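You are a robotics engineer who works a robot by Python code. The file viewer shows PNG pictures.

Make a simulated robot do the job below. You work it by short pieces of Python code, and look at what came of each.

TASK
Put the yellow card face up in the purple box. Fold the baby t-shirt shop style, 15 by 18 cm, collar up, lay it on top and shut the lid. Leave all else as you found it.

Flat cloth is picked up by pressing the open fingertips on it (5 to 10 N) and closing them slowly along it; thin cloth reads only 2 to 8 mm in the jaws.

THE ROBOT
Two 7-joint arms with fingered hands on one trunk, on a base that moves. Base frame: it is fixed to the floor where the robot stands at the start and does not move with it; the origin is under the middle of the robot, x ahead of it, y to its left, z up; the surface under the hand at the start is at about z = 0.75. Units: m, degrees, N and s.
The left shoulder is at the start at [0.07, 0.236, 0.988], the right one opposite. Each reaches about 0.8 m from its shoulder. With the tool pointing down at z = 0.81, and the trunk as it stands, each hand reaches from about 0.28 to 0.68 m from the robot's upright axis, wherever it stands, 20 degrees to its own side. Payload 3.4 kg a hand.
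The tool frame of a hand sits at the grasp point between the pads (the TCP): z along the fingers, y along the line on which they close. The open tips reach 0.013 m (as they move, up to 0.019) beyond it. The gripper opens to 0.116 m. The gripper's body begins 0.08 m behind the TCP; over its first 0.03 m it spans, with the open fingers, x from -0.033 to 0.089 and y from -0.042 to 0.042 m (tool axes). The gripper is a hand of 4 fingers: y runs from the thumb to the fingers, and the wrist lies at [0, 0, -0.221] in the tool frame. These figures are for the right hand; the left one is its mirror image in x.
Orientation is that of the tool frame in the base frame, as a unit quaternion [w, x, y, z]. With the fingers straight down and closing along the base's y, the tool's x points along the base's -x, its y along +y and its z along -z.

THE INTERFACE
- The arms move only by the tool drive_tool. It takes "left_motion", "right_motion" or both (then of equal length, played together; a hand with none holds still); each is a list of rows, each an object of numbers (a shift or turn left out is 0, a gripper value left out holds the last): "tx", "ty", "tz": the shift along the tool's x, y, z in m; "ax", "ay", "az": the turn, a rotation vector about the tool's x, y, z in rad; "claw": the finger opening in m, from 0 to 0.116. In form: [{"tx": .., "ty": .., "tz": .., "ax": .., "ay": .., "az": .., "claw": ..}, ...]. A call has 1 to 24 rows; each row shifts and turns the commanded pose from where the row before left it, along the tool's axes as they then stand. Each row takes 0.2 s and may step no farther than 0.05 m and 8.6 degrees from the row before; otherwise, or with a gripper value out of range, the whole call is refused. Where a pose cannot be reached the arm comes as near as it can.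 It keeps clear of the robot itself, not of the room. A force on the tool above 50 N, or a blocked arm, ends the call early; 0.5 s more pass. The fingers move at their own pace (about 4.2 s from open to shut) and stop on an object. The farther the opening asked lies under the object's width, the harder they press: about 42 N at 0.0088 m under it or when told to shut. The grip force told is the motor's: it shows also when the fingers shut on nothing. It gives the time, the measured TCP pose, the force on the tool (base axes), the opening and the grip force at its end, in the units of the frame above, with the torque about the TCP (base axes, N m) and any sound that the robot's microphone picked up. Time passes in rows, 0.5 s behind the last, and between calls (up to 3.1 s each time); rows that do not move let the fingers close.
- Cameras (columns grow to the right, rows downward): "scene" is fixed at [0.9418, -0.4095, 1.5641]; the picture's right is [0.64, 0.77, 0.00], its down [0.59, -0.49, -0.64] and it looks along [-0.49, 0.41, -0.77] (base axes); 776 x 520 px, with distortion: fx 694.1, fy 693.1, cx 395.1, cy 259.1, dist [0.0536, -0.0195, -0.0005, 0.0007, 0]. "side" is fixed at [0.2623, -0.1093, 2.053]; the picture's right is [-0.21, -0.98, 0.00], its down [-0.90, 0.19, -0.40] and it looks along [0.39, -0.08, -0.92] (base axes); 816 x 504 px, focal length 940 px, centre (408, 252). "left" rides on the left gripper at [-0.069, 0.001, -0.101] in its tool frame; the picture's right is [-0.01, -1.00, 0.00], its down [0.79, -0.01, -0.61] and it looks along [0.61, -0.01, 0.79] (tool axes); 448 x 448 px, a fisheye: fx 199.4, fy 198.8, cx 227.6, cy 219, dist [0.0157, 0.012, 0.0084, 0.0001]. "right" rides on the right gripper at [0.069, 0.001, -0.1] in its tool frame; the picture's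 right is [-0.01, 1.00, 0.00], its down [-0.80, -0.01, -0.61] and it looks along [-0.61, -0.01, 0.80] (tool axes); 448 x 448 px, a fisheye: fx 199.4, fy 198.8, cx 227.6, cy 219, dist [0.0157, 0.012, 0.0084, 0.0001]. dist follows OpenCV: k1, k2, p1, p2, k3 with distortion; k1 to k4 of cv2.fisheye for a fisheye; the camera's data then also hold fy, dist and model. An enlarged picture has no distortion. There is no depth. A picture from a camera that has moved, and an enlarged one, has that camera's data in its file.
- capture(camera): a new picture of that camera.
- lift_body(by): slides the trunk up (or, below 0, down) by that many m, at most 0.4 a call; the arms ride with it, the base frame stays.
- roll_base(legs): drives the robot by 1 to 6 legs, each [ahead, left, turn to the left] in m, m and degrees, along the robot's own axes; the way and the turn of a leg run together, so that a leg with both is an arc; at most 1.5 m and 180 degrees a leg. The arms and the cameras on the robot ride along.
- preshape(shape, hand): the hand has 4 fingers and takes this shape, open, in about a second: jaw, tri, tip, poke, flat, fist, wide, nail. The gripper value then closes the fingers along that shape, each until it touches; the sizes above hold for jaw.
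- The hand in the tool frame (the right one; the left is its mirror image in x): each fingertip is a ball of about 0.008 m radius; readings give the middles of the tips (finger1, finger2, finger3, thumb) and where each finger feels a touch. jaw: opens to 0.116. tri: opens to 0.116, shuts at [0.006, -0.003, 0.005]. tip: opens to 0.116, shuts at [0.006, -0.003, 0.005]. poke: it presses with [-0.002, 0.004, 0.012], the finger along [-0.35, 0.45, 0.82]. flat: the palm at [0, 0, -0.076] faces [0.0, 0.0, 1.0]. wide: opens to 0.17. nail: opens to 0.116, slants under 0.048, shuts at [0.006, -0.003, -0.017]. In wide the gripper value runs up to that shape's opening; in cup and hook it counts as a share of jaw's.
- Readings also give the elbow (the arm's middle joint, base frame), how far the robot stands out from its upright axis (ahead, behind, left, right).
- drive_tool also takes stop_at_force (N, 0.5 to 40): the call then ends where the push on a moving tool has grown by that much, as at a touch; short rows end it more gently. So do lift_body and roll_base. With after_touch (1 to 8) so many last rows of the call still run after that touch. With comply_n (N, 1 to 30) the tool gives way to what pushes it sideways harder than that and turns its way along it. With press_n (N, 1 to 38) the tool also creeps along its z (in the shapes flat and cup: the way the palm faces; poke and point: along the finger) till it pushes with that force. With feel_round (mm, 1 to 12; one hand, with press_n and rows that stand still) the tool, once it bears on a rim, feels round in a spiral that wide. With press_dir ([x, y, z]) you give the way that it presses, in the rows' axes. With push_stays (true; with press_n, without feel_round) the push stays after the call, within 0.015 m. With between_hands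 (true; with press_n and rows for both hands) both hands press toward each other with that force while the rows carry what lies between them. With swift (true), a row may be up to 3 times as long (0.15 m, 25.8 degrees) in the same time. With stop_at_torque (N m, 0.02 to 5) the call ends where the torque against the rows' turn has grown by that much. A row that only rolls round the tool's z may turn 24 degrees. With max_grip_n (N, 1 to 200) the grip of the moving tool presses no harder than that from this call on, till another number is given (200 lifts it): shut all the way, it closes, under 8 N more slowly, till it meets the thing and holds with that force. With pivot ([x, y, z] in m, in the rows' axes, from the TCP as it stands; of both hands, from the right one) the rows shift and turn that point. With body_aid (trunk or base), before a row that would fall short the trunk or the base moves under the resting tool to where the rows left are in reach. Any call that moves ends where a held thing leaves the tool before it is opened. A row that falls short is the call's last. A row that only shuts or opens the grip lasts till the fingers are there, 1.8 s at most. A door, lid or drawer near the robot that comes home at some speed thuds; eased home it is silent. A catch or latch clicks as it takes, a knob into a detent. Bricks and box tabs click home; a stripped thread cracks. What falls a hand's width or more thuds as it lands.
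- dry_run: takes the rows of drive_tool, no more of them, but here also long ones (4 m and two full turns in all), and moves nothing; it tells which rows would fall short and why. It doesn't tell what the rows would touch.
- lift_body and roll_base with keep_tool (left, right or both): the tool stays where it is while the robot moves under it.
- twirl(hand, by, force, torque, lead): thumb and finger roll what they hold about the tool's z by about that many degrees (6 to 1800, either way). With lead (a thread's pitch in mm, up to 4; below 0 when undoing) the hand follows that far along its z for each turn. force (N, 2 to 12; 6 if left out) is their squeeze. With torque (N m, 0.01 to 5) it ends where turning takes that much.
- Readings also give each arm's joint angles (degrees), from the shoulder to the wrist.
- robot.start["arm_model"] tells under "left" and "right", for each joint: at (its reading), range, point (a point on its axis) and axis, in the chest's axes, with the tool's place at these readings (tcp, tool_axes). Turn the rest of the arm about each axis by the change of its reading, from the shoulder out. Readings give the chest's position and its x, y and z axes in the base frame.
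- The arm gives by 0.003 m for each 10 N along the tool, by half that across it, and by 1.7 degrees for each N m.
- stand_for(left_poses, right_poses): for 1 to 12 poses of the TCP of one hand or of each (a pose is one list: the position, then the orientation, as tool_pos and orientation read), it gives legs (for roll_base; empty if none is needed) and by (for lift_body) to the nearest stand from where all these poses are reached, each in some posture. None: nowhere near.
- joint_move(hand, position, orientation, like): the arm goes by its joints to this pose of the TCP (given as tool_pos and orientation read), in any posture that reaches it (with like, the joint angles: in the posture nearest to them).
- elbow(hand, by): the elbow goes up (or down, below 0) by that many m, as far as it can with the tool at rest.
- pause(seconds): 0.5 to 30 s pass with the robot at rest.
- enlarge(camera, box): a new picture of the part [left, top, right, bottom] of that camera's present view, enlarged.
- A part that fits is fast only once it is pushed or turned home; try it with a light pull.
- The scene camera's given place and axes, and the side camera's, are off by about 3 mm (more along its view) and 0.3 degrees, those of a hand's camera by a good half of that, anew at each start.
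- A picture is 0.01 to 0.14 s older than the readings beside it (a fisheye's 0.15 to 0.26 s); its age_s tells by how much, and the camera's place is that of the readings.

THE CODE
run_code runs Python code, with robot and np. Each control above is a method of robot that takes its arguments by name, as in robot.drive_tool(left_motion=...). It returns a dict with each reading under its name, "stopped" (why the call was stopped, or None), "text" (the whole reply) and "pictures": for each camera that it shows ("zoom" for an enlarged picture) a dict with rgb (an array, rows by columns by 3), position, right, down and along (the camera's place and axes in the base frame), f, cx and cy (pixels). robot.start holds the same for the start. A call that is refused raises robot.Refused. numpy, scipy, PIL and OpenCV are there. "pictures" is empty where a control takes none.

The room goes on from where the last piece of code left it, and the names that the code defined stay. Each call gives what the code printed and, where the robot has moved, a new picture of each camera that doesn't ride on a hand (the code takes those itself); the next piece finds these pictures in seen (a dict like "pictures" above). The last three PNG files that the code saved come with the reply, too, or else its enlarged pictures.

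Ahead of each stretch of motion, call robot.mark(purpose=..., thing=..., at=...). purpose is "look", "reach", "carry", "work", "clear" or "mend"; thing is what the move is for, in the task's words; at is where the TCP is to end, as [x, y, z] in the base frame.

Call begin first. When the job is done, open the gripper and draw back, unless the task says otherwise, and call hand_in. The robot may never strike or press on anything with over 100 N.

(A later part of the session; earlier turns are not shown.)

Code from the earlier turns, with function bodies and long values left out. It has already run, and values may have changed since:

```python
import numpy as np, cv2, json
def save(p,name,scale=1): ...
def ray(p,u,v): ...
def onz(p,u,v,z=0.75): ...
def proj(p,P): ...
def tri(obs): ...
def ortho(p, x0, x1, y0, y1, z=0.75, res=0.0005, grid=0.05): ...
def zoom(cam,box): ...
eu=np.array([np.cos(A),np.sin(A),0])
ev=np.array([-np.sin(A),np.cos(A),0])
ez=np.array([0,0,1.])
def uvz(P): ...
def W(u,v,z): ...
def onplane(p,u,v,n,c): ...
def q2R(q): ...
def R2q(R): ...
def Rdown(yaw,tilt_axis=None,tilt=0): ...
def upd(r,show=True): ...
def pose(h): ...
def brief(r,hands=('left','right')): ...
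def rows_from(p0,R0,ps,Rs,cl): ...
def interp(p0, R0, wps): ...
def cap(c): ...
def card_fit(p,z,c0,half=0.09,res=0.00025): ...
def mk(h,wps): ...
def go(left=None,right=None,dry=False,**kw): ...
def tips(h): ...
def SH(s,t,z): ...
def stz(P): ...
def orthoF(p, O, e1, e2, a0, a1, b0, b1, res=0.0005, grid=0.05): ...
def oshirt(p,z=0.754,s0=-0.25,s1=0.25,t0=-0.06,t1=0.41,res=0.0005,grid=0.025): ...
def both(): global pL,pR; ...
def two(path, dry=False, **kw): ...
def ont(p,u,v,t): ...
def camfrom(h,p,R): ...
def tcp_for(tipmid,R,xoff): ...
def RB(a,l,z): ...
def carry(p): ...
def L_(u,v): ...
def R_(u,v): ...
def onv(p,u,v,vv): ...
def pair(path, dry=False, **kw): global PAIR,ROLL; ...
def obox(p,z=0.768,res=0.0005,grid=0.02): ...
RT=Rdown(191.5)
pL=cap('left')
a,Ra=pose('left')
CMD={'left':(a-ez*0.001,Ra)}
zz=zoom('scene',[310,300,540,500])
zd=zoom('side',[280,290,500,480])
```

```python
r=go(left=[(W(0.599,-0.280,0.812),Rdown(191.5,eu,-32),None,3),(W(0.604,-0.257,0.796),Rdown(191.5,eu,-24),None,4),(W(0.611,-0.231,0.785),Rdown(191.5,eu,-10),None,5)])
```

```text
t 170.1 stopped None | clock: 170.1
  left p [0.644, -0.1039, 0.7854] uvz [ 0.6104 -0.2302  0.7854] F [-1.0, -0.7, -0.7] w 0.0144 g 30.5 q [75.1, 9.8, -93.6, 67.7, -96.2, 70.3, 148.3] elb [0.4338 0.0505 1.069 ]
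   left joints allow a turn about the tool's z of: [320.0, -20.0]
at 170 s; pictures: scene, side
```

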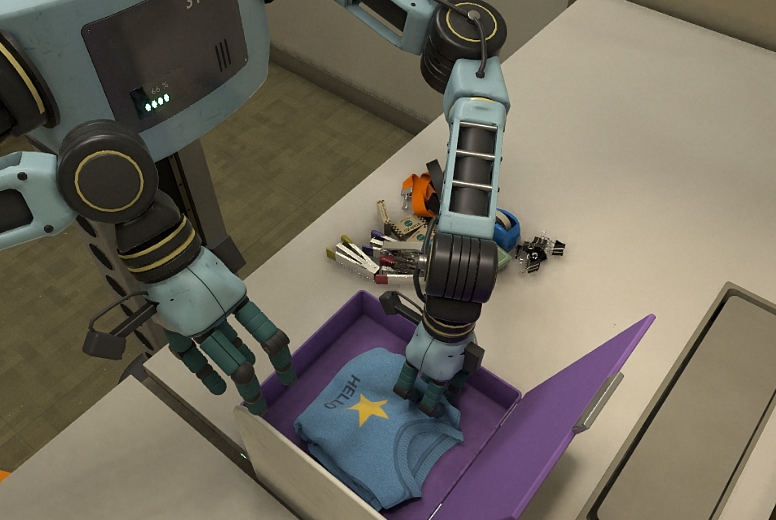

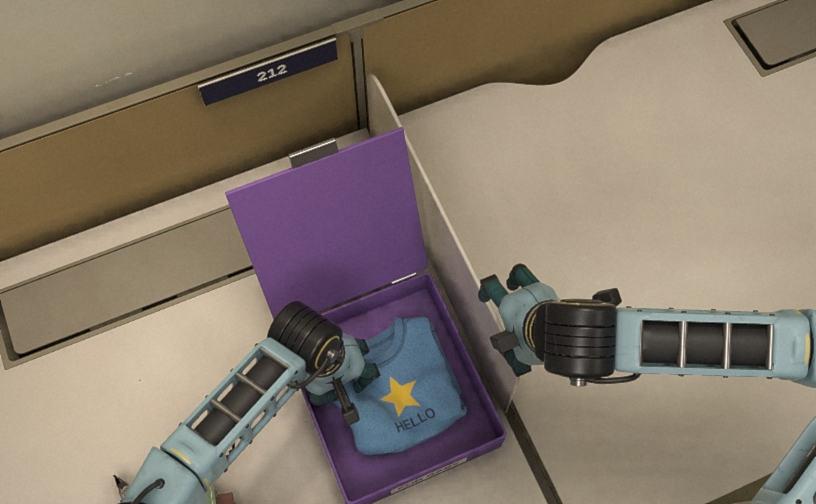

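```python
both()
zz=zoom('scene',[290,310,520,520]); save(zz,'z.png')
zd=zoom('side',[280,290,500,480]); save(zd,'z2.png')
```

```text
at 173 s; pictures: lr.png, z.png, z2.png
```

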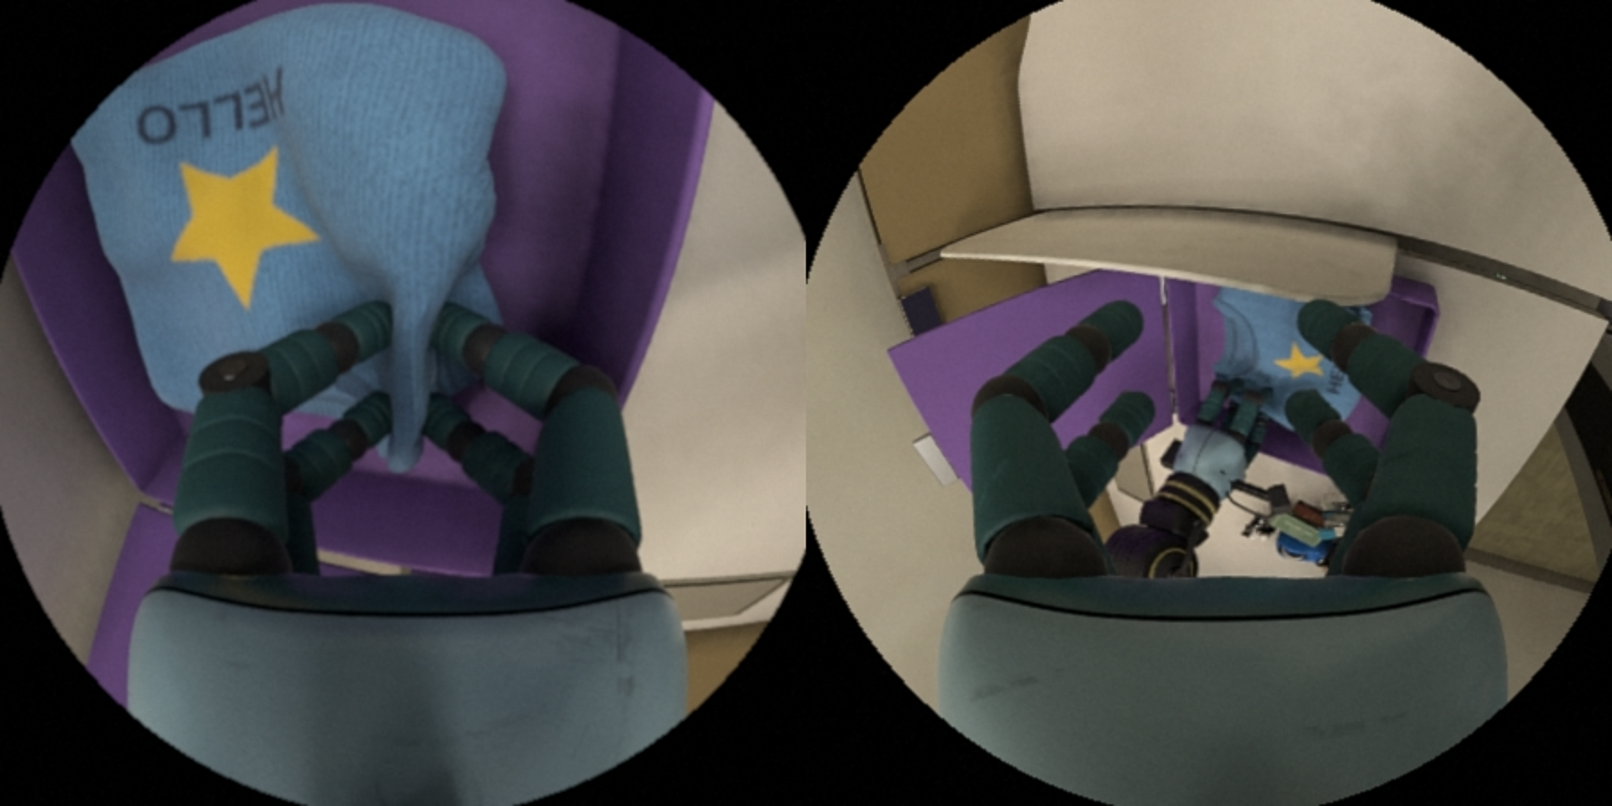

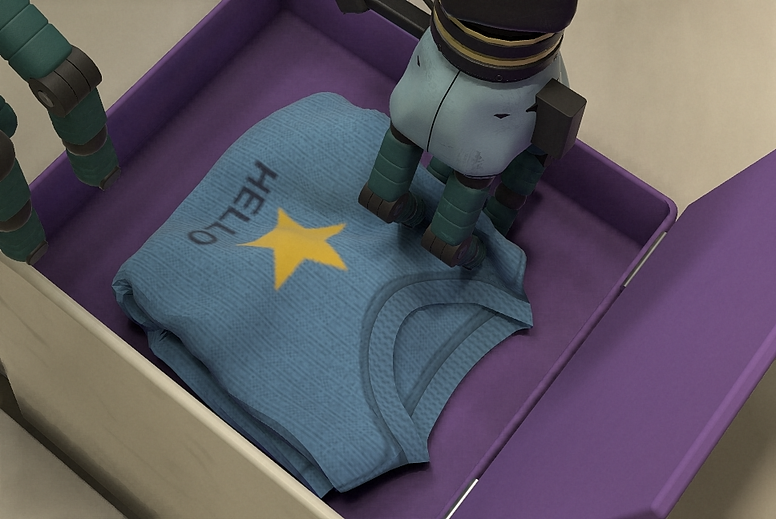

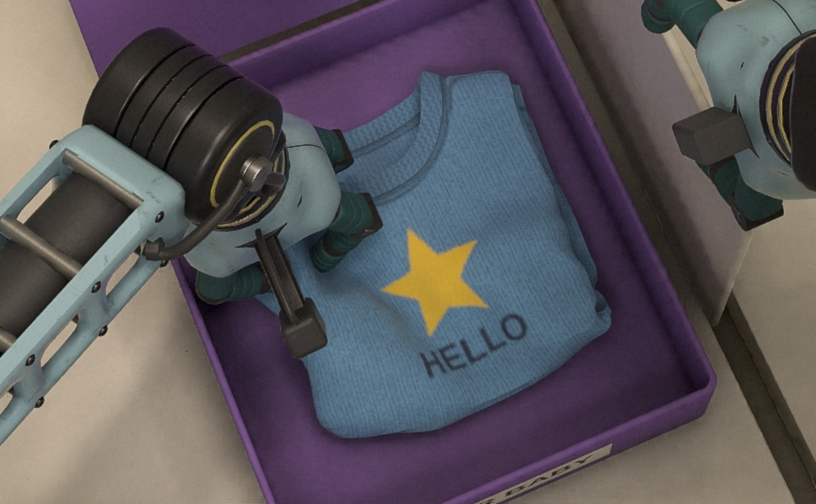

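```python
za=zoom('left',[220,120,340,240]); save(za,'a.png',2)
zb2=zoom('side',[315,365,375,425]); save(zb2,'b.png')
save(np.hstack([obox(q,z=0.762) for q in (zd,pL)]),'o.png')
```

```text
at 176 s; pictures: a.png, b.png, o.png
```

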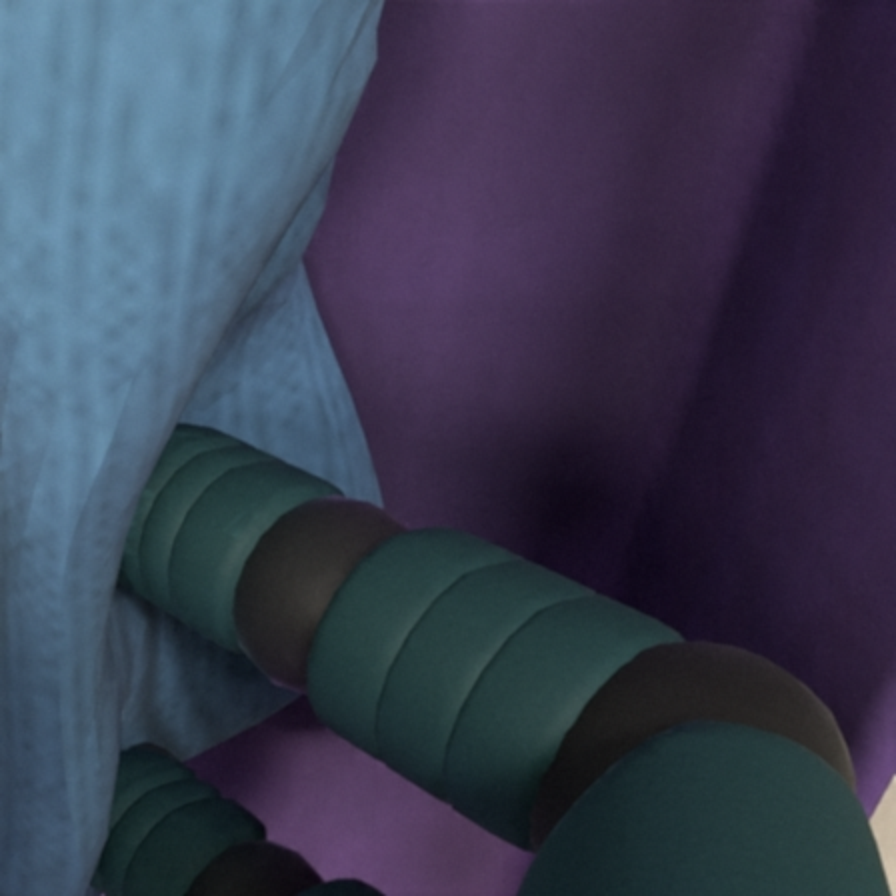

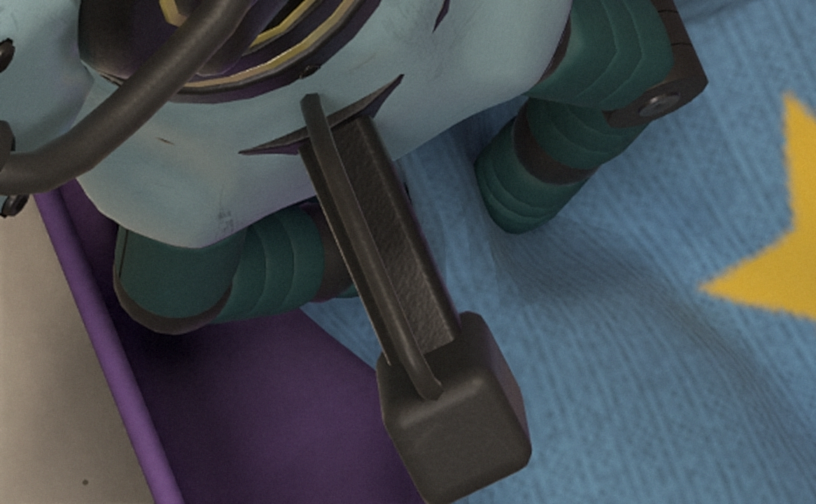

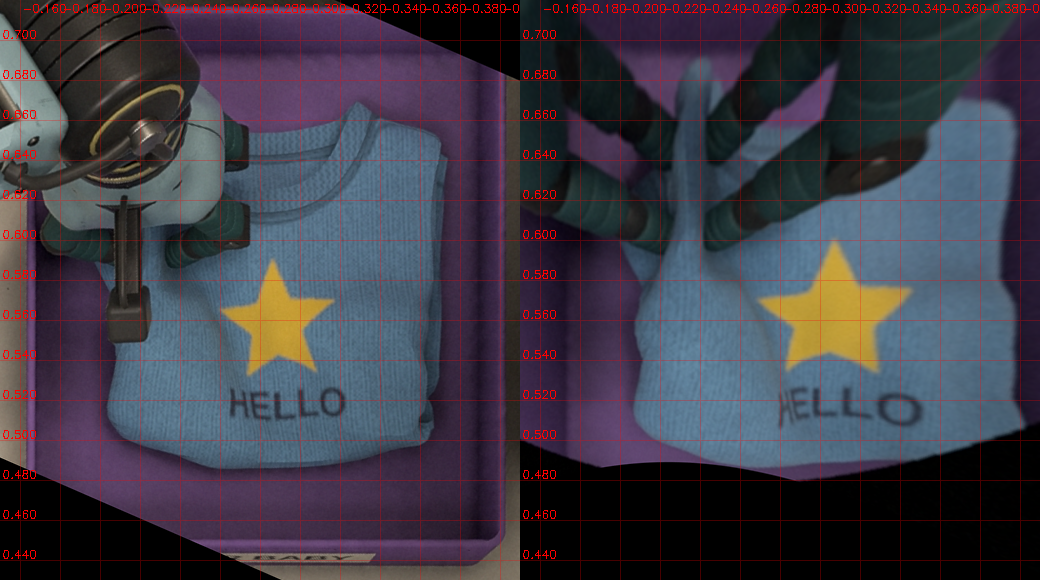

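```python
z5=zoom('scene',[405,385,485,450]); save(z5,'a.png')
z6=zoom('left',[180,190,280,290]); save(z6,'b.png',2)
z7=zoom('right',[205,180,275,250]); save(z7,'c.png',2)
X,e=tri([(zz,524,252),L_(400,472)]); print(uvz(X),e)
print(tips('left'))
```

```text
[ 0.6526 -0.2302  0.7951] [0.0024, 0.0024]
[array([ 0.5921, -0.2409,  0.7842]), array([ 0.6297, -0.24  ,  0.7839]), array([ 0.6286, -0.2216,  0.7819]), array([ 0.5913, -0.2186,  0.7823])]
at 176 s; pictures: a.png, b.png, c.png
```

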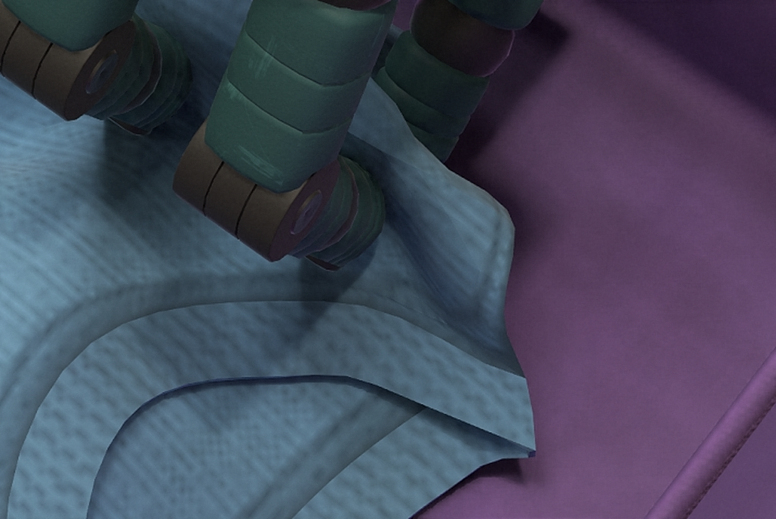

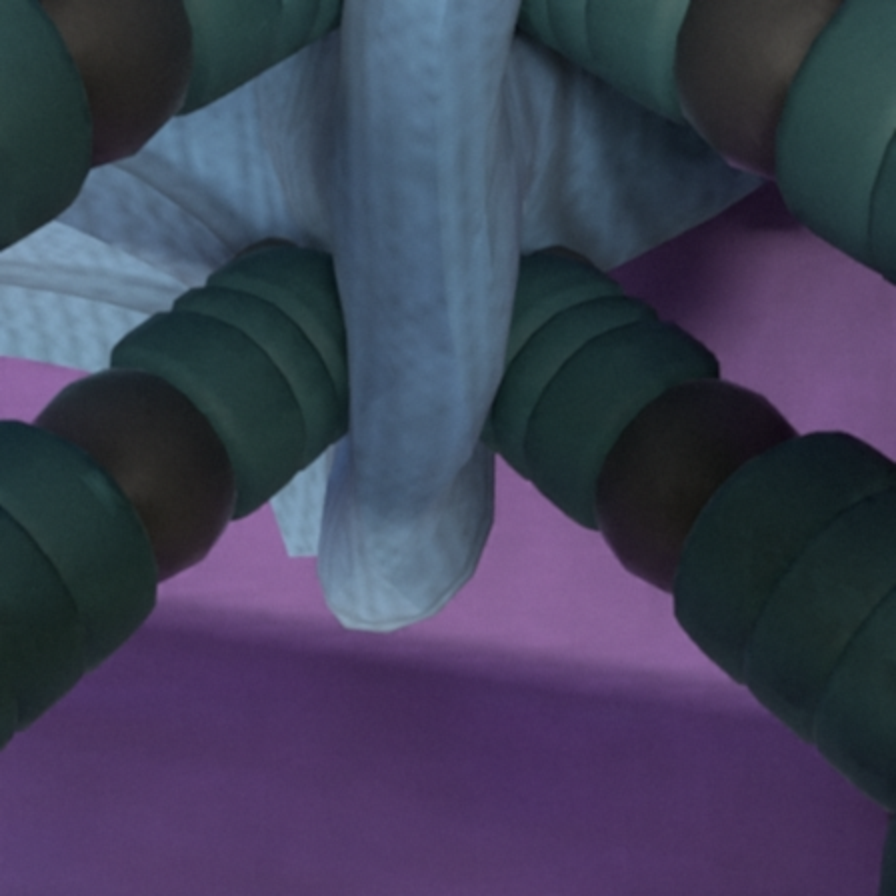

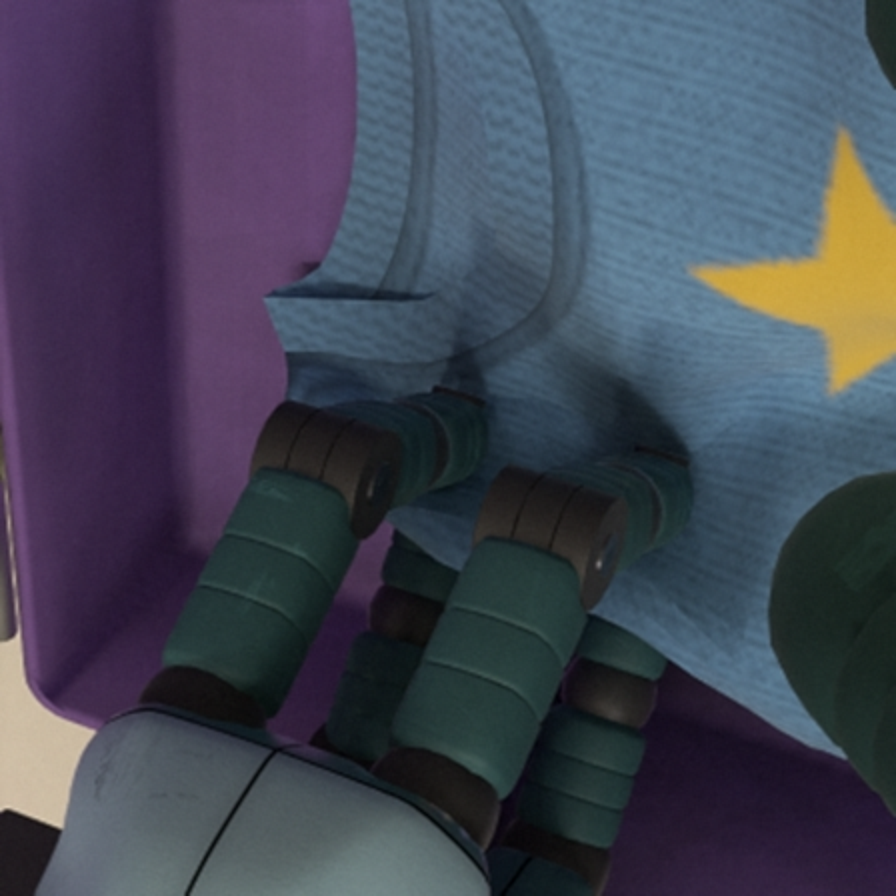

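```python
r=go(left=[(W(0.611,-0.232,0.778),RT,None,2),(None,None,0.024,1),(None,None,0.024,1),(W(0.617,-0.232,0.792),RT,0.024,3)])
```

```text
t 178.2 stopped None | clock: 178.2
  left p [0.6503, -0.1036, 0.792] uvz [ 0.6166 -0.2312  0.792 ] F [-0.7, -0.1, -0.7] w 0.0148 g 1.5 q [77.9, 0.9, -96.4, 58.3, -97.2, 78.1, 148.9] elb [0.4354 0.0084 1.081 ]
   left joints allow a turn about the tool's z of: [320.0, -20.0]
at 178 s; pictures: scene, side
```

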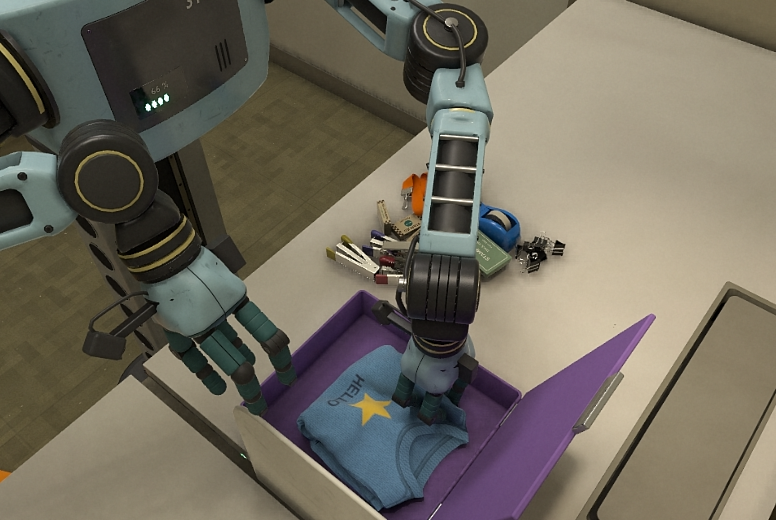

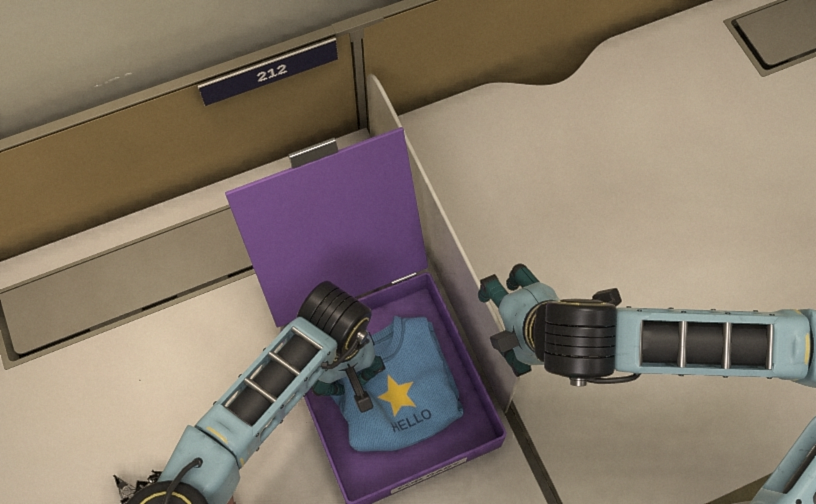

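```python
both()
z5=zoom('scene',[385,370,485,450]); save(z5,'a.png')
z6=zoom('left',[160,150,300,290]); save(z6,'b.png',2)
print(tips('left'))
```

```text
[array([ 0.5973, -0.2468,  0.786 ]), array([ 0.6355, -0.2449,  0.7886]), array([ 0.6357, -0.2171,  0.7875]), array([ 0.5976, -0.2163,  0.7882])]
at 179 s; pictures: lr.png, a.png, b.png
```

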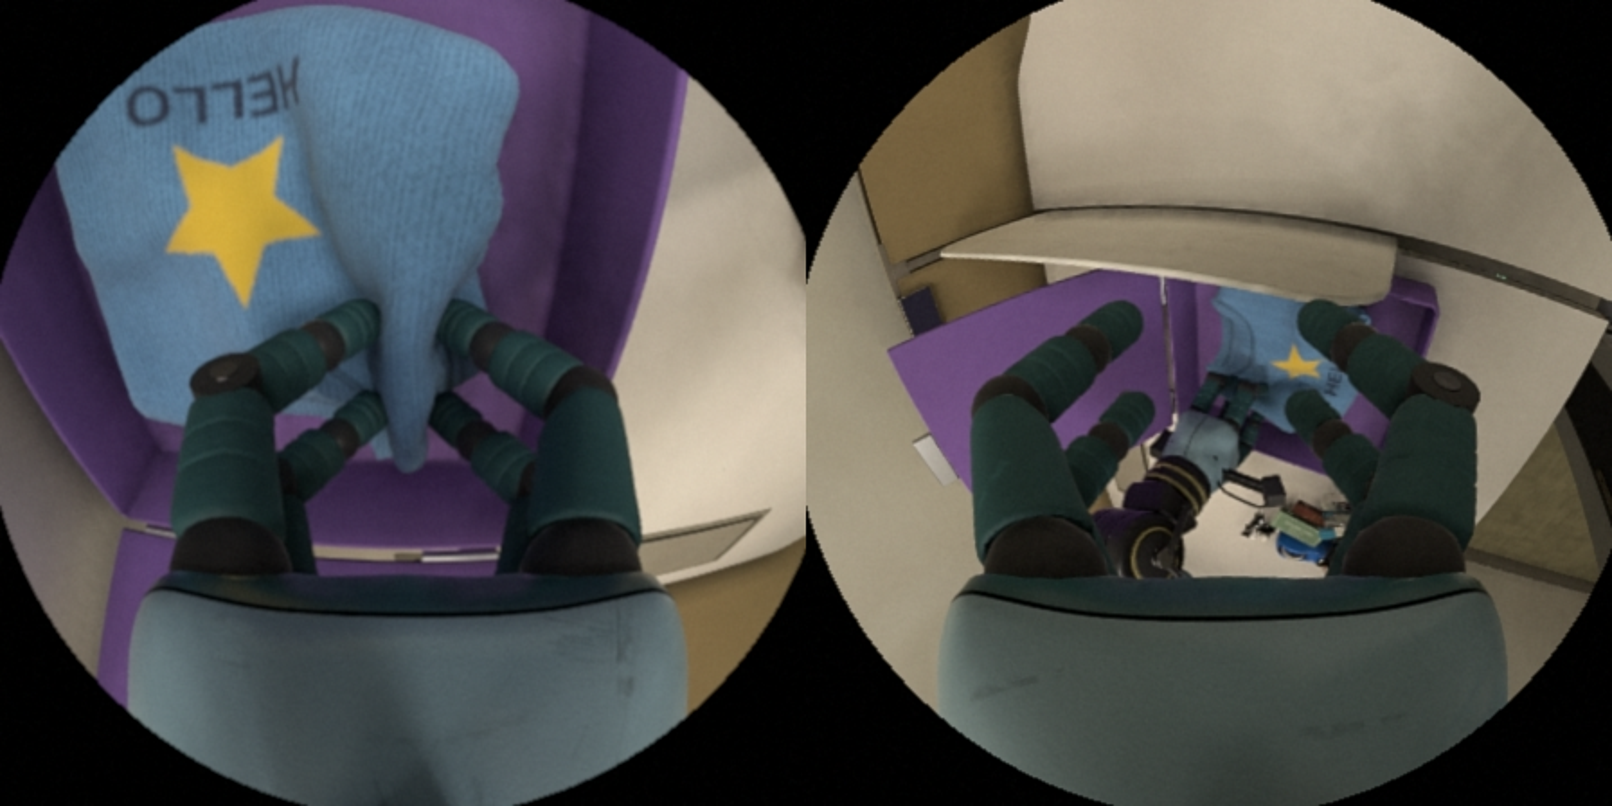

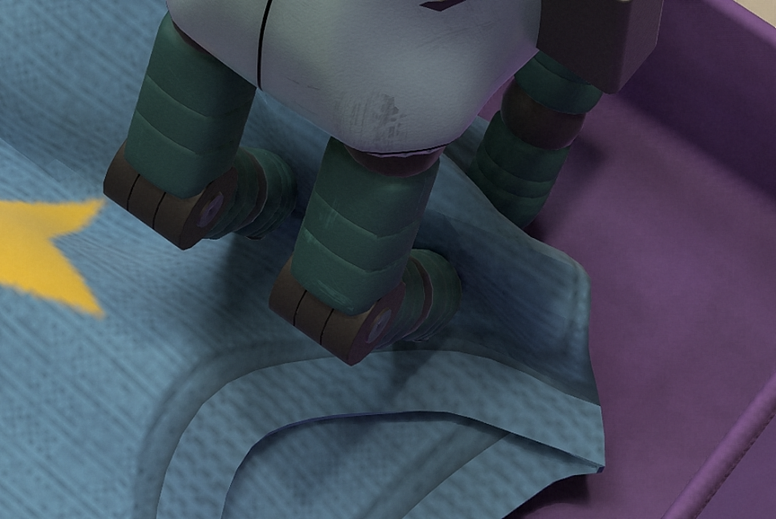

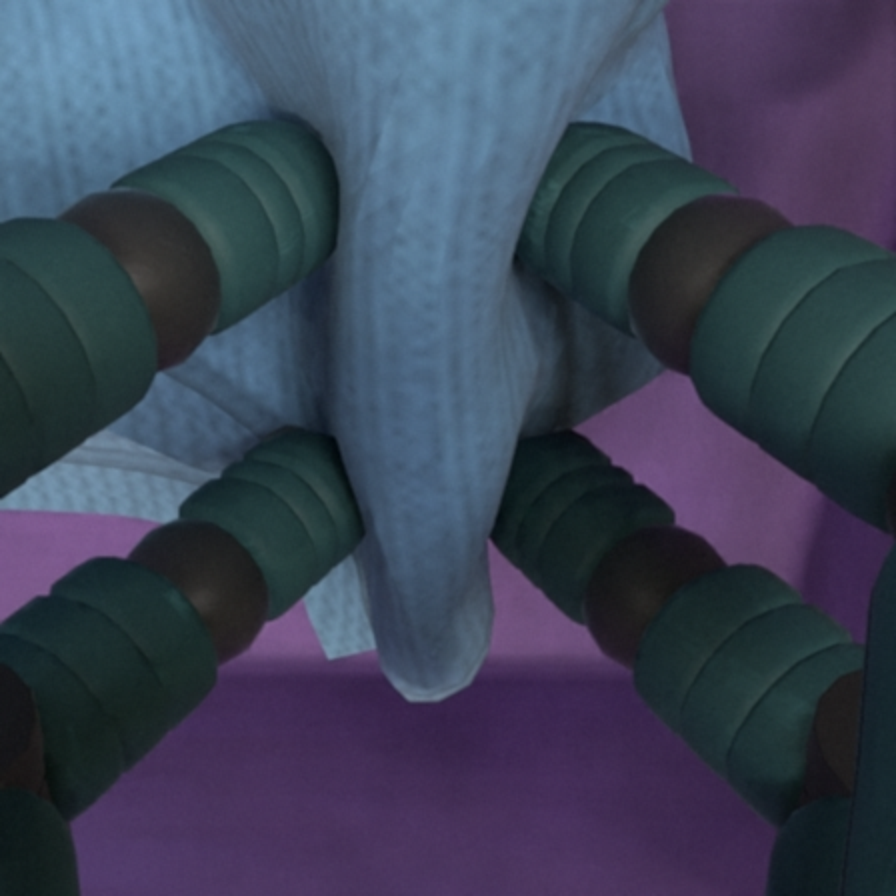

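```python
both()
p=cap('scene'); save(p,'sc.png',1.5)
ps=cap('side')
im=obox(ps,0.78)
print(type(im))
print(pose('left')); print(tips('left'))
import inspect
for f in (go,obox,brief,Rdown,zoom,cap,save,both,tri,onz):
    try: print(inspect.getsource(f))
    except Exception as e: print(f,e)
```

```text
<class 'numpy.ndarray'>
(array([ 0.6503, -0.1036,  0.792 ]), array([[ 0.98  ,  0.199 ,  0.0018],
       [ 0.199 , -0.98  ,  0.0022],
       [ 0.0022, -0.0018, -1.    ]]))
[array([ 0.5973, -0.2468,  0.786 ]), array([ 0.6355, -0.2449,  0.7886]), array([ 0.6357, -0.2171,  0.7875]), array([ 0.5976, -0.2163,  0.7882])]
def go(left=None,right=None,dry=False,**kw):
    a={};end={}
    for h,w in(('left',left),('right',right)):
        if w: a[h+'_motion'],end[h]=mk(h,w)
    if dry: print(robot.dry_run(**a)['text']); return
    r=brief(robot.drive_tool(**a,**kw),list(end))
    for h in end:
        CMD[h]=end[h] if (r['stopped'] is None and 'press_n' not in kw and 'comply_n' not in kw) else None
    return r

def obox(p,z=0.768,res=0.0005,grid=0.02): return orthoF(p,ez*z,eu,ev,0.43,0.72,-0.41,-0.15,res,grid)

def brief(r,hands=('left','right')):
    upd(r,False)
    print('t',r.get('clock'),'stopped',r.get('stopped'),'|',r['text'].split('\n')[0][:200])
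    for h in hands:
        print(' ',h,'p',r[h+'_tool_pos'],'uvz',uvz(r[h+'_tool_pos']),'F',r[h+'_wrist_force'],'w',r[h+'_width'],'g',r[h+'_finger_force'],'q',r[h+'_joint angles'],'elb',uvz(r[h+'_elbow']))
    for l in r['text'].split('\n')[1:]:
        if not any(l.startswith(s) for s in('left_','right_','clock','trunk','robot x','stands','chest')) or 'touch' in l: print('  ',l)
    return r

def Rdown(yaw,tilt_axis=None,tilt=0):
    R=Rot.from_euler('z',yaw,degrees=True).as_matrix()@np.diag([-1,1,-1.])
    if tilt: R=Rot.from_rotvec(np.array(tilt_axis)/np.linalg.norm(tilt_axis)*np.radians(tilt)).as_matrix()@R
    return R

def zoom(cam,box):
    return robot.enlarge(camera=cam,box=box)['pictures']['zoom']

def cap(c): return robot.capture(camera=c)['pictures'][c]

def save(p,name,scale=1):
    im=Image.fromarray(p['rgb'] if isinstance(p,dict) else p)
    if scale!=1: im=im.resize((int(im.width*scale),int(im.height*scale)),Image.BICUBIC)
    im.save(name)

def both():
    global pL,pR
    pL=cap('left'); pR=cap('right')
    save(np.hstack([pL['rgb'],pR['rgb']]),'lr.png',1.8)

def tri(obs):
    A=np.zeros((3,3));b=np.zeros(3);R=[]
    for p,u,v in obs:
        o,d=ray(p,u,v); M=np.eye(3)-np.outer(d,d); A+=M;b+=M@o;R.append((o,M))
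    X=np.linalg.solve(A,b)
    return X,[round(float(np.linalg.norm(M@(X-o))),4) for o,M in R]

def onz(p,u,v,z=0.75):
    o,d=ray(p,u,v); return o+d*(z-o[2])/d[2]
at 179 s; pictures: lr.png, sc.png
```

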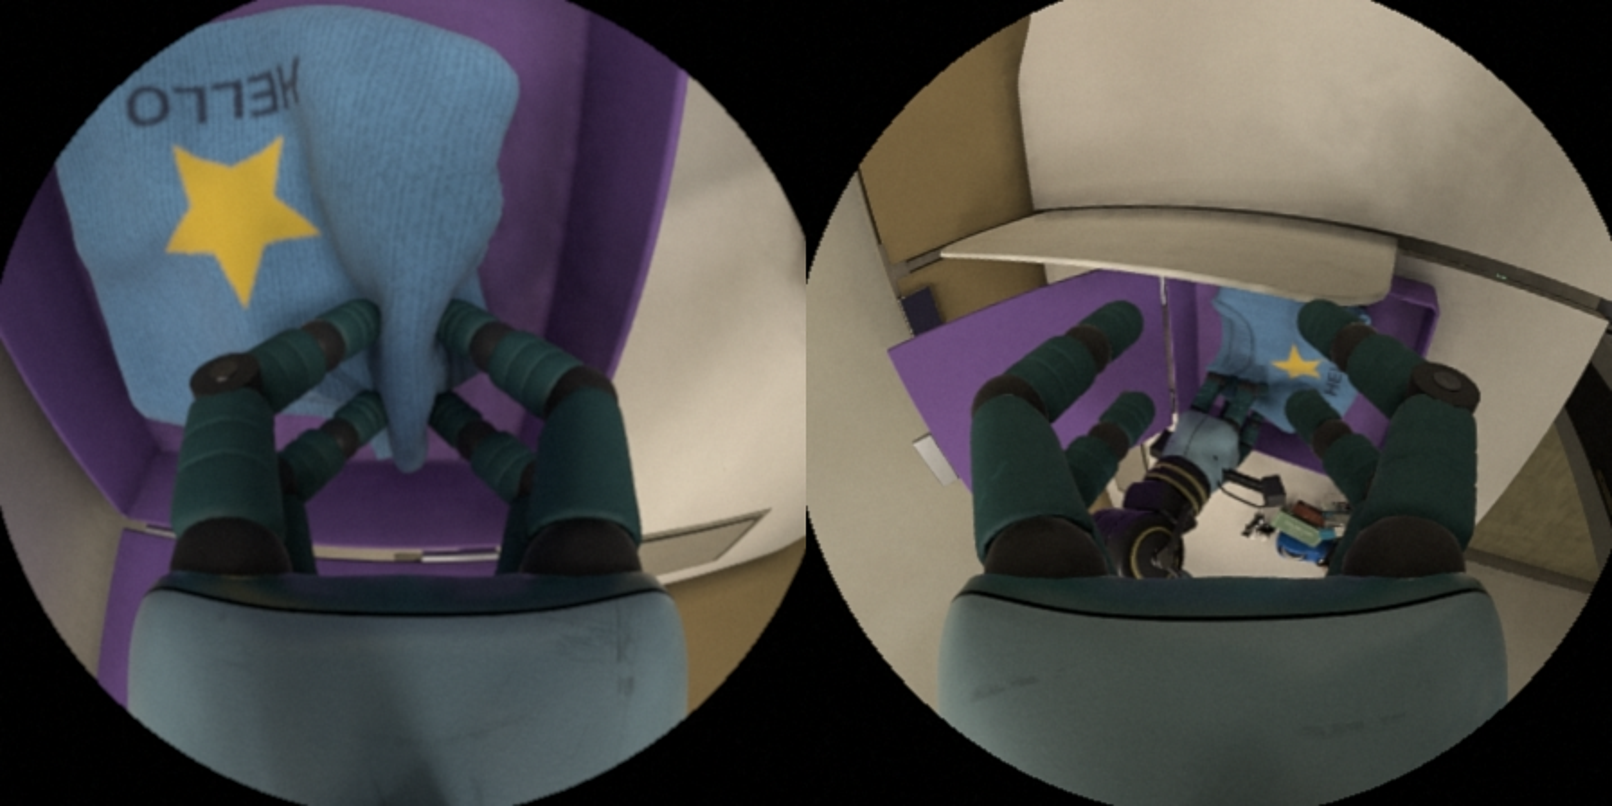

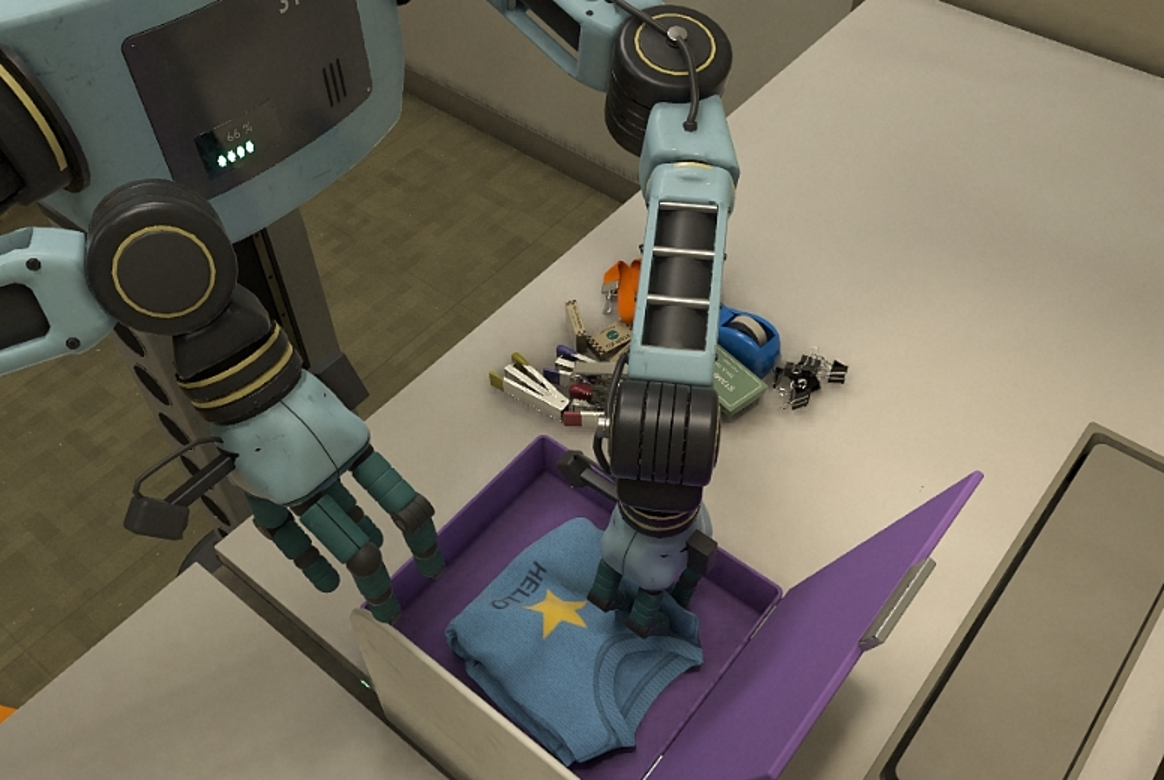

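```python
z1=zoom('scene',[280,300,540,520]); save(z1,'z1.png',1.3)
z2=zoom('left',[110,100,340,330]); save(z2,'z2.png',1.3)
ps=cap('side'); save(ps,'side.png',1.5)
```

```text
at 179 s; pictures: z1.png, z2.png, side.png
```

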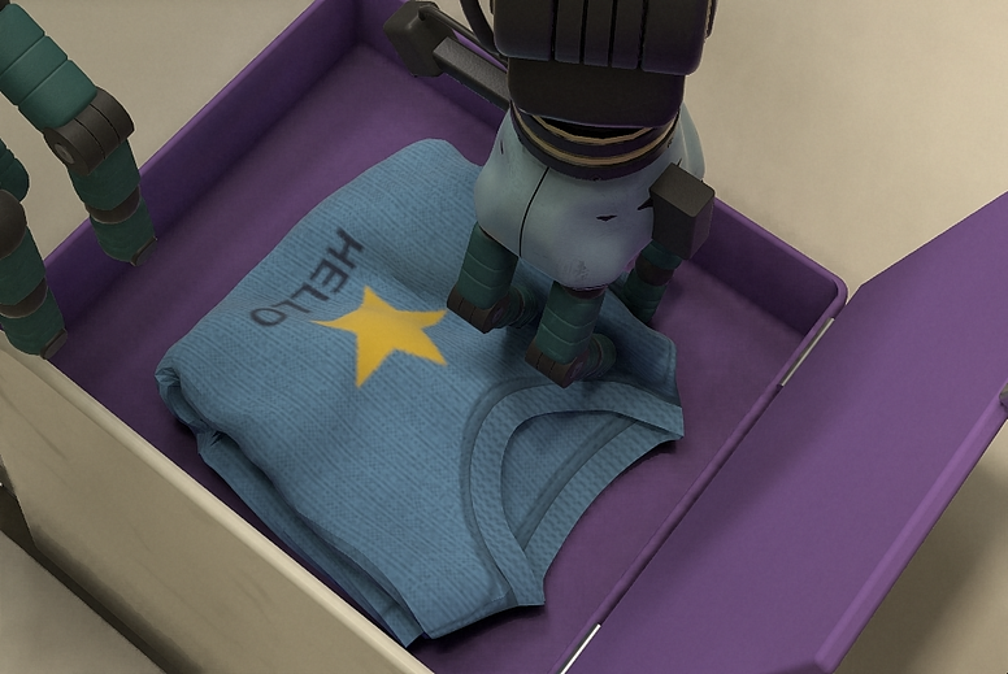

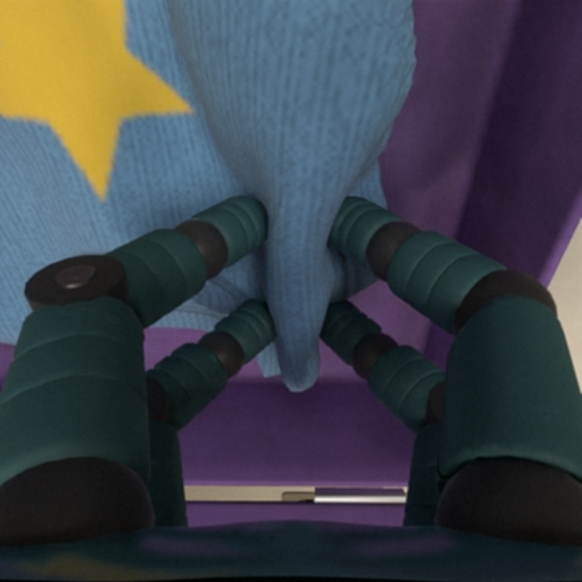

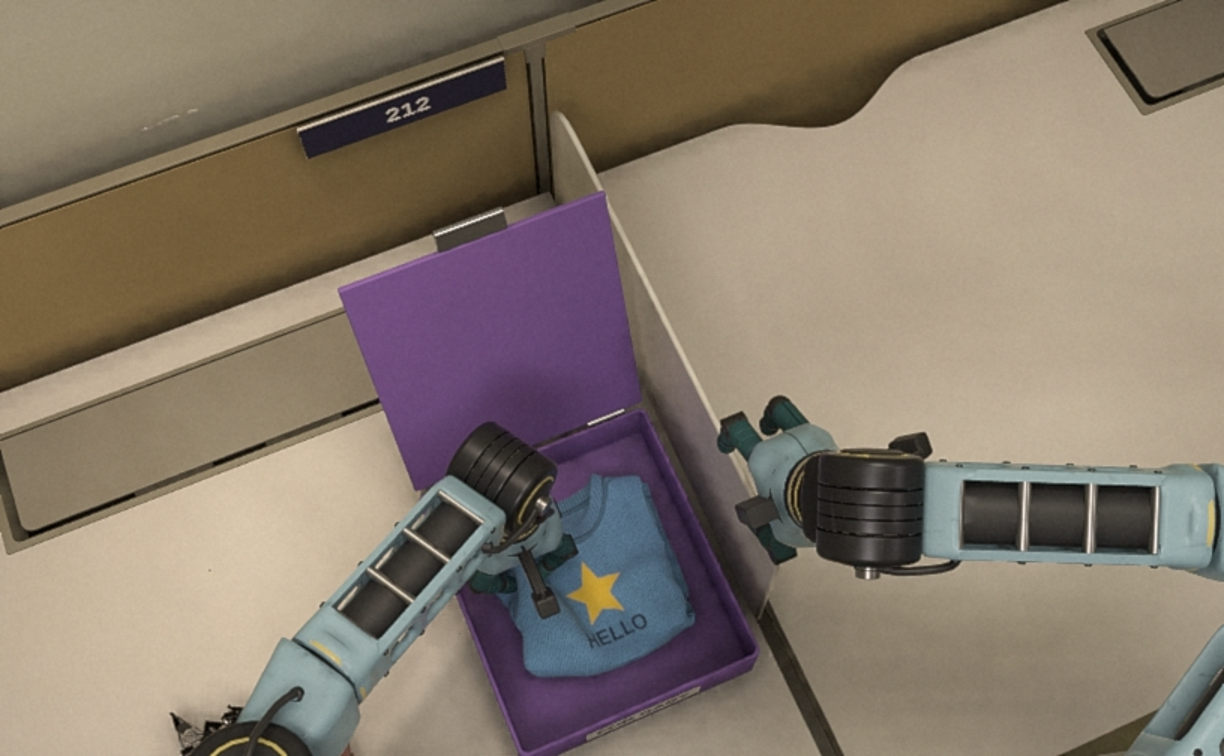

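```python
for nm,(x,y),z in [('flap near',(485,310),0.758),('flap far',(475,370),0.758),('left edge1',(500,200),0.77),('left edge2',(517,85),0.77),('fold corner',(490,45),0.77),('star',(240,220),0.78),('right',(58,160),0.77),('right far',(135,412),0.77),('collar pt',(377,452),0.775)]:
    print(nm, uvz(onz(*L_(x,y),z)))
s=1.3
for nm,(x,y),z in [('c1',(675,340),0.757),('c2',(683,410),0.77),('c3',(683,437),0.765),('c0',(630,312),0.757)]:
    print(nm,uvz(onz(z1,x/s,y/s,z)))
print(CMD)
```

```text
flap near [ 0.607  -0.2006  0.758 ]
flap far [ 0.6368 -0.2016  0.758 ]
left edge1 [ 0.5605 -0.2021  0.77  ]
left edge2 [ 0.5214 -0.1993  0.77  ]
fold corner [ 0.5092 -0.2083  0.77  ]
star [ 0.5637 -0.2865  0.78  ]
right [ 0.5248 -0.3725  0.77  ]
right far [ 0.6551 -0.3828  0.77  ]
collar pt [ 0.6727 -0.2466  0.775 ]
c1 [ 0.6487 -0.2042  0.757 ]
c2 [ 0.672  -0.2337  0.77  ]
c3 [ 0.6775 -0.241   0.765 ]
c0 [ 0.6266 -0.2054  0.757 ]
{'left': (array([ 0.6509, -0.1043,  0.792 ]), array([[ 0.9799,  0.1994,  0.    ],
       [ 0.1994, -0.9799,  0.    ],
       [ 0.    ,  0.    , -1.    ]]))}
at 179 s; pictures: none, as the robot has not moved
```

```python
zs=zoom('side',[290,260,530,500]); zc=zoom('scene',[270,290,530,520])
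a=obox(zs,0.768); b=obox(zc,0.768); c=obox(pL,0.768)
save(np.hstack([a,b,c]),'o.png',1.1)
save(zs,'zs.png',1.5)
```

```text
at 179 s; pictures: o.png, zs.png
```

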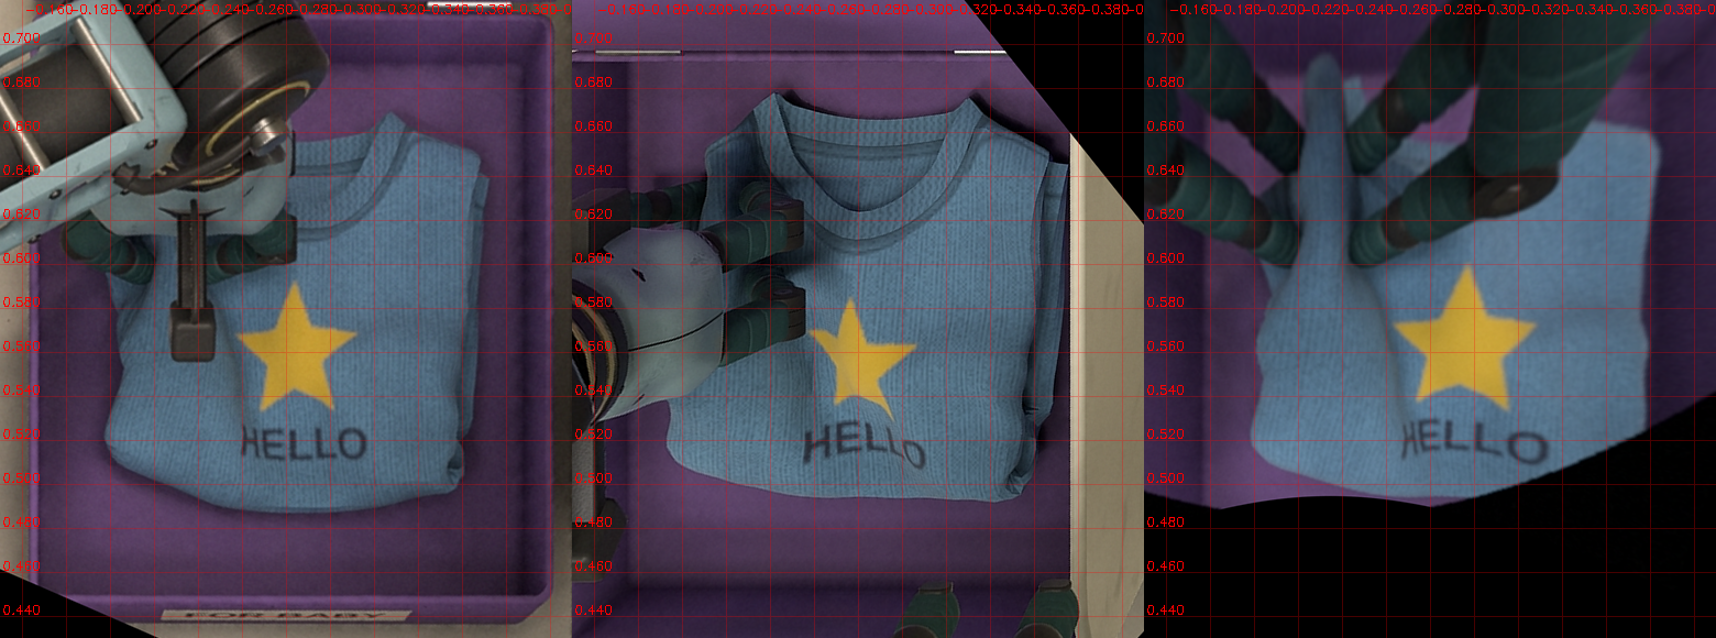

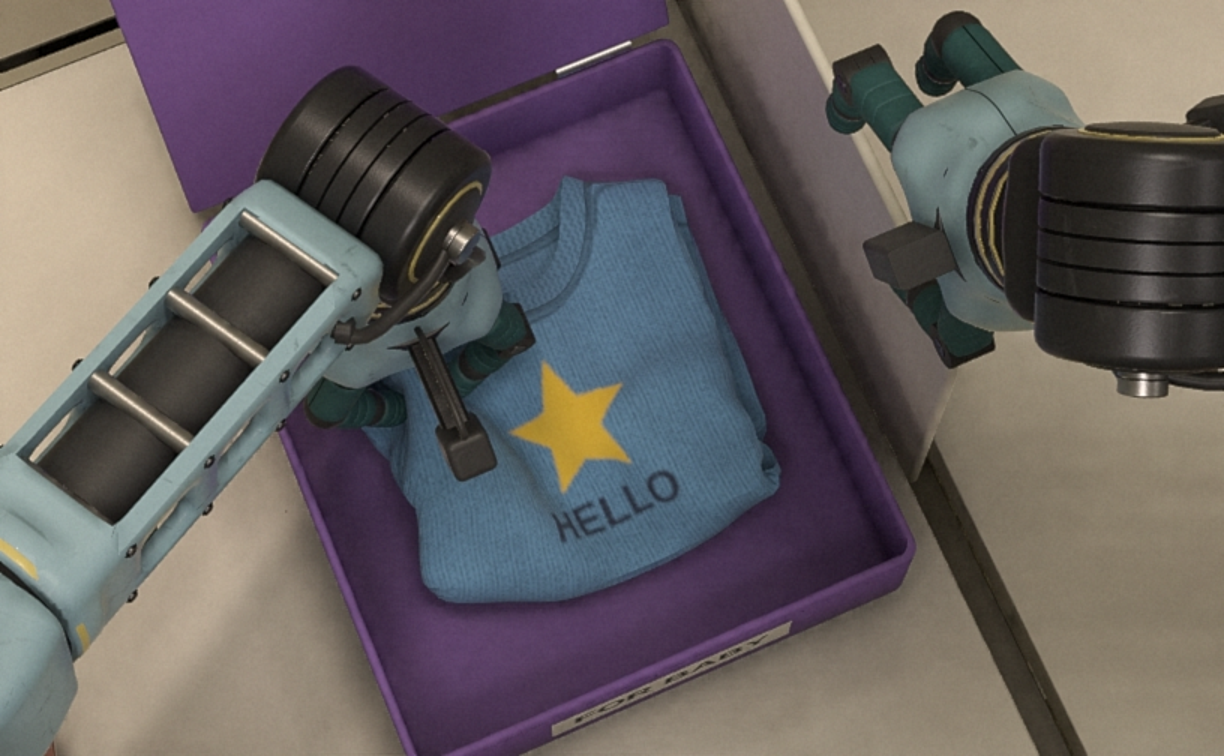

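```python
def RL(t): return Rdown(191.5,eu,-t)
u0=0.6166
print(RL(55)[:,2]@ev, RL(55)[:,2][2])
go(left=[(W(u0,-0.255,0.825),RL(25),0.0,5),(W(u0,-0.292,0.832),RL(55),0.0,5),(W(u0,-0.288,0.812),RL(55),0,2),(W(u0,-0.278,0.795),RL(52),0,2),(W(u0,-0.266,0.783),RL(44),0,2),(W(u0,-0.228,0.78),RL(0),0,8)],dry=True)
```

```text
-0.8191520442889917 -0.573576436351046
every row is in reach
left fingertips at the last pose, as now bent (base frame): [[0.634, -0.119, 0.776], [0.67, -0.109, 0.777], [0.665, -0.082, 0.777], [0.627, -0.089, 0.776]]
at 179 s; pictures: scene, side
```

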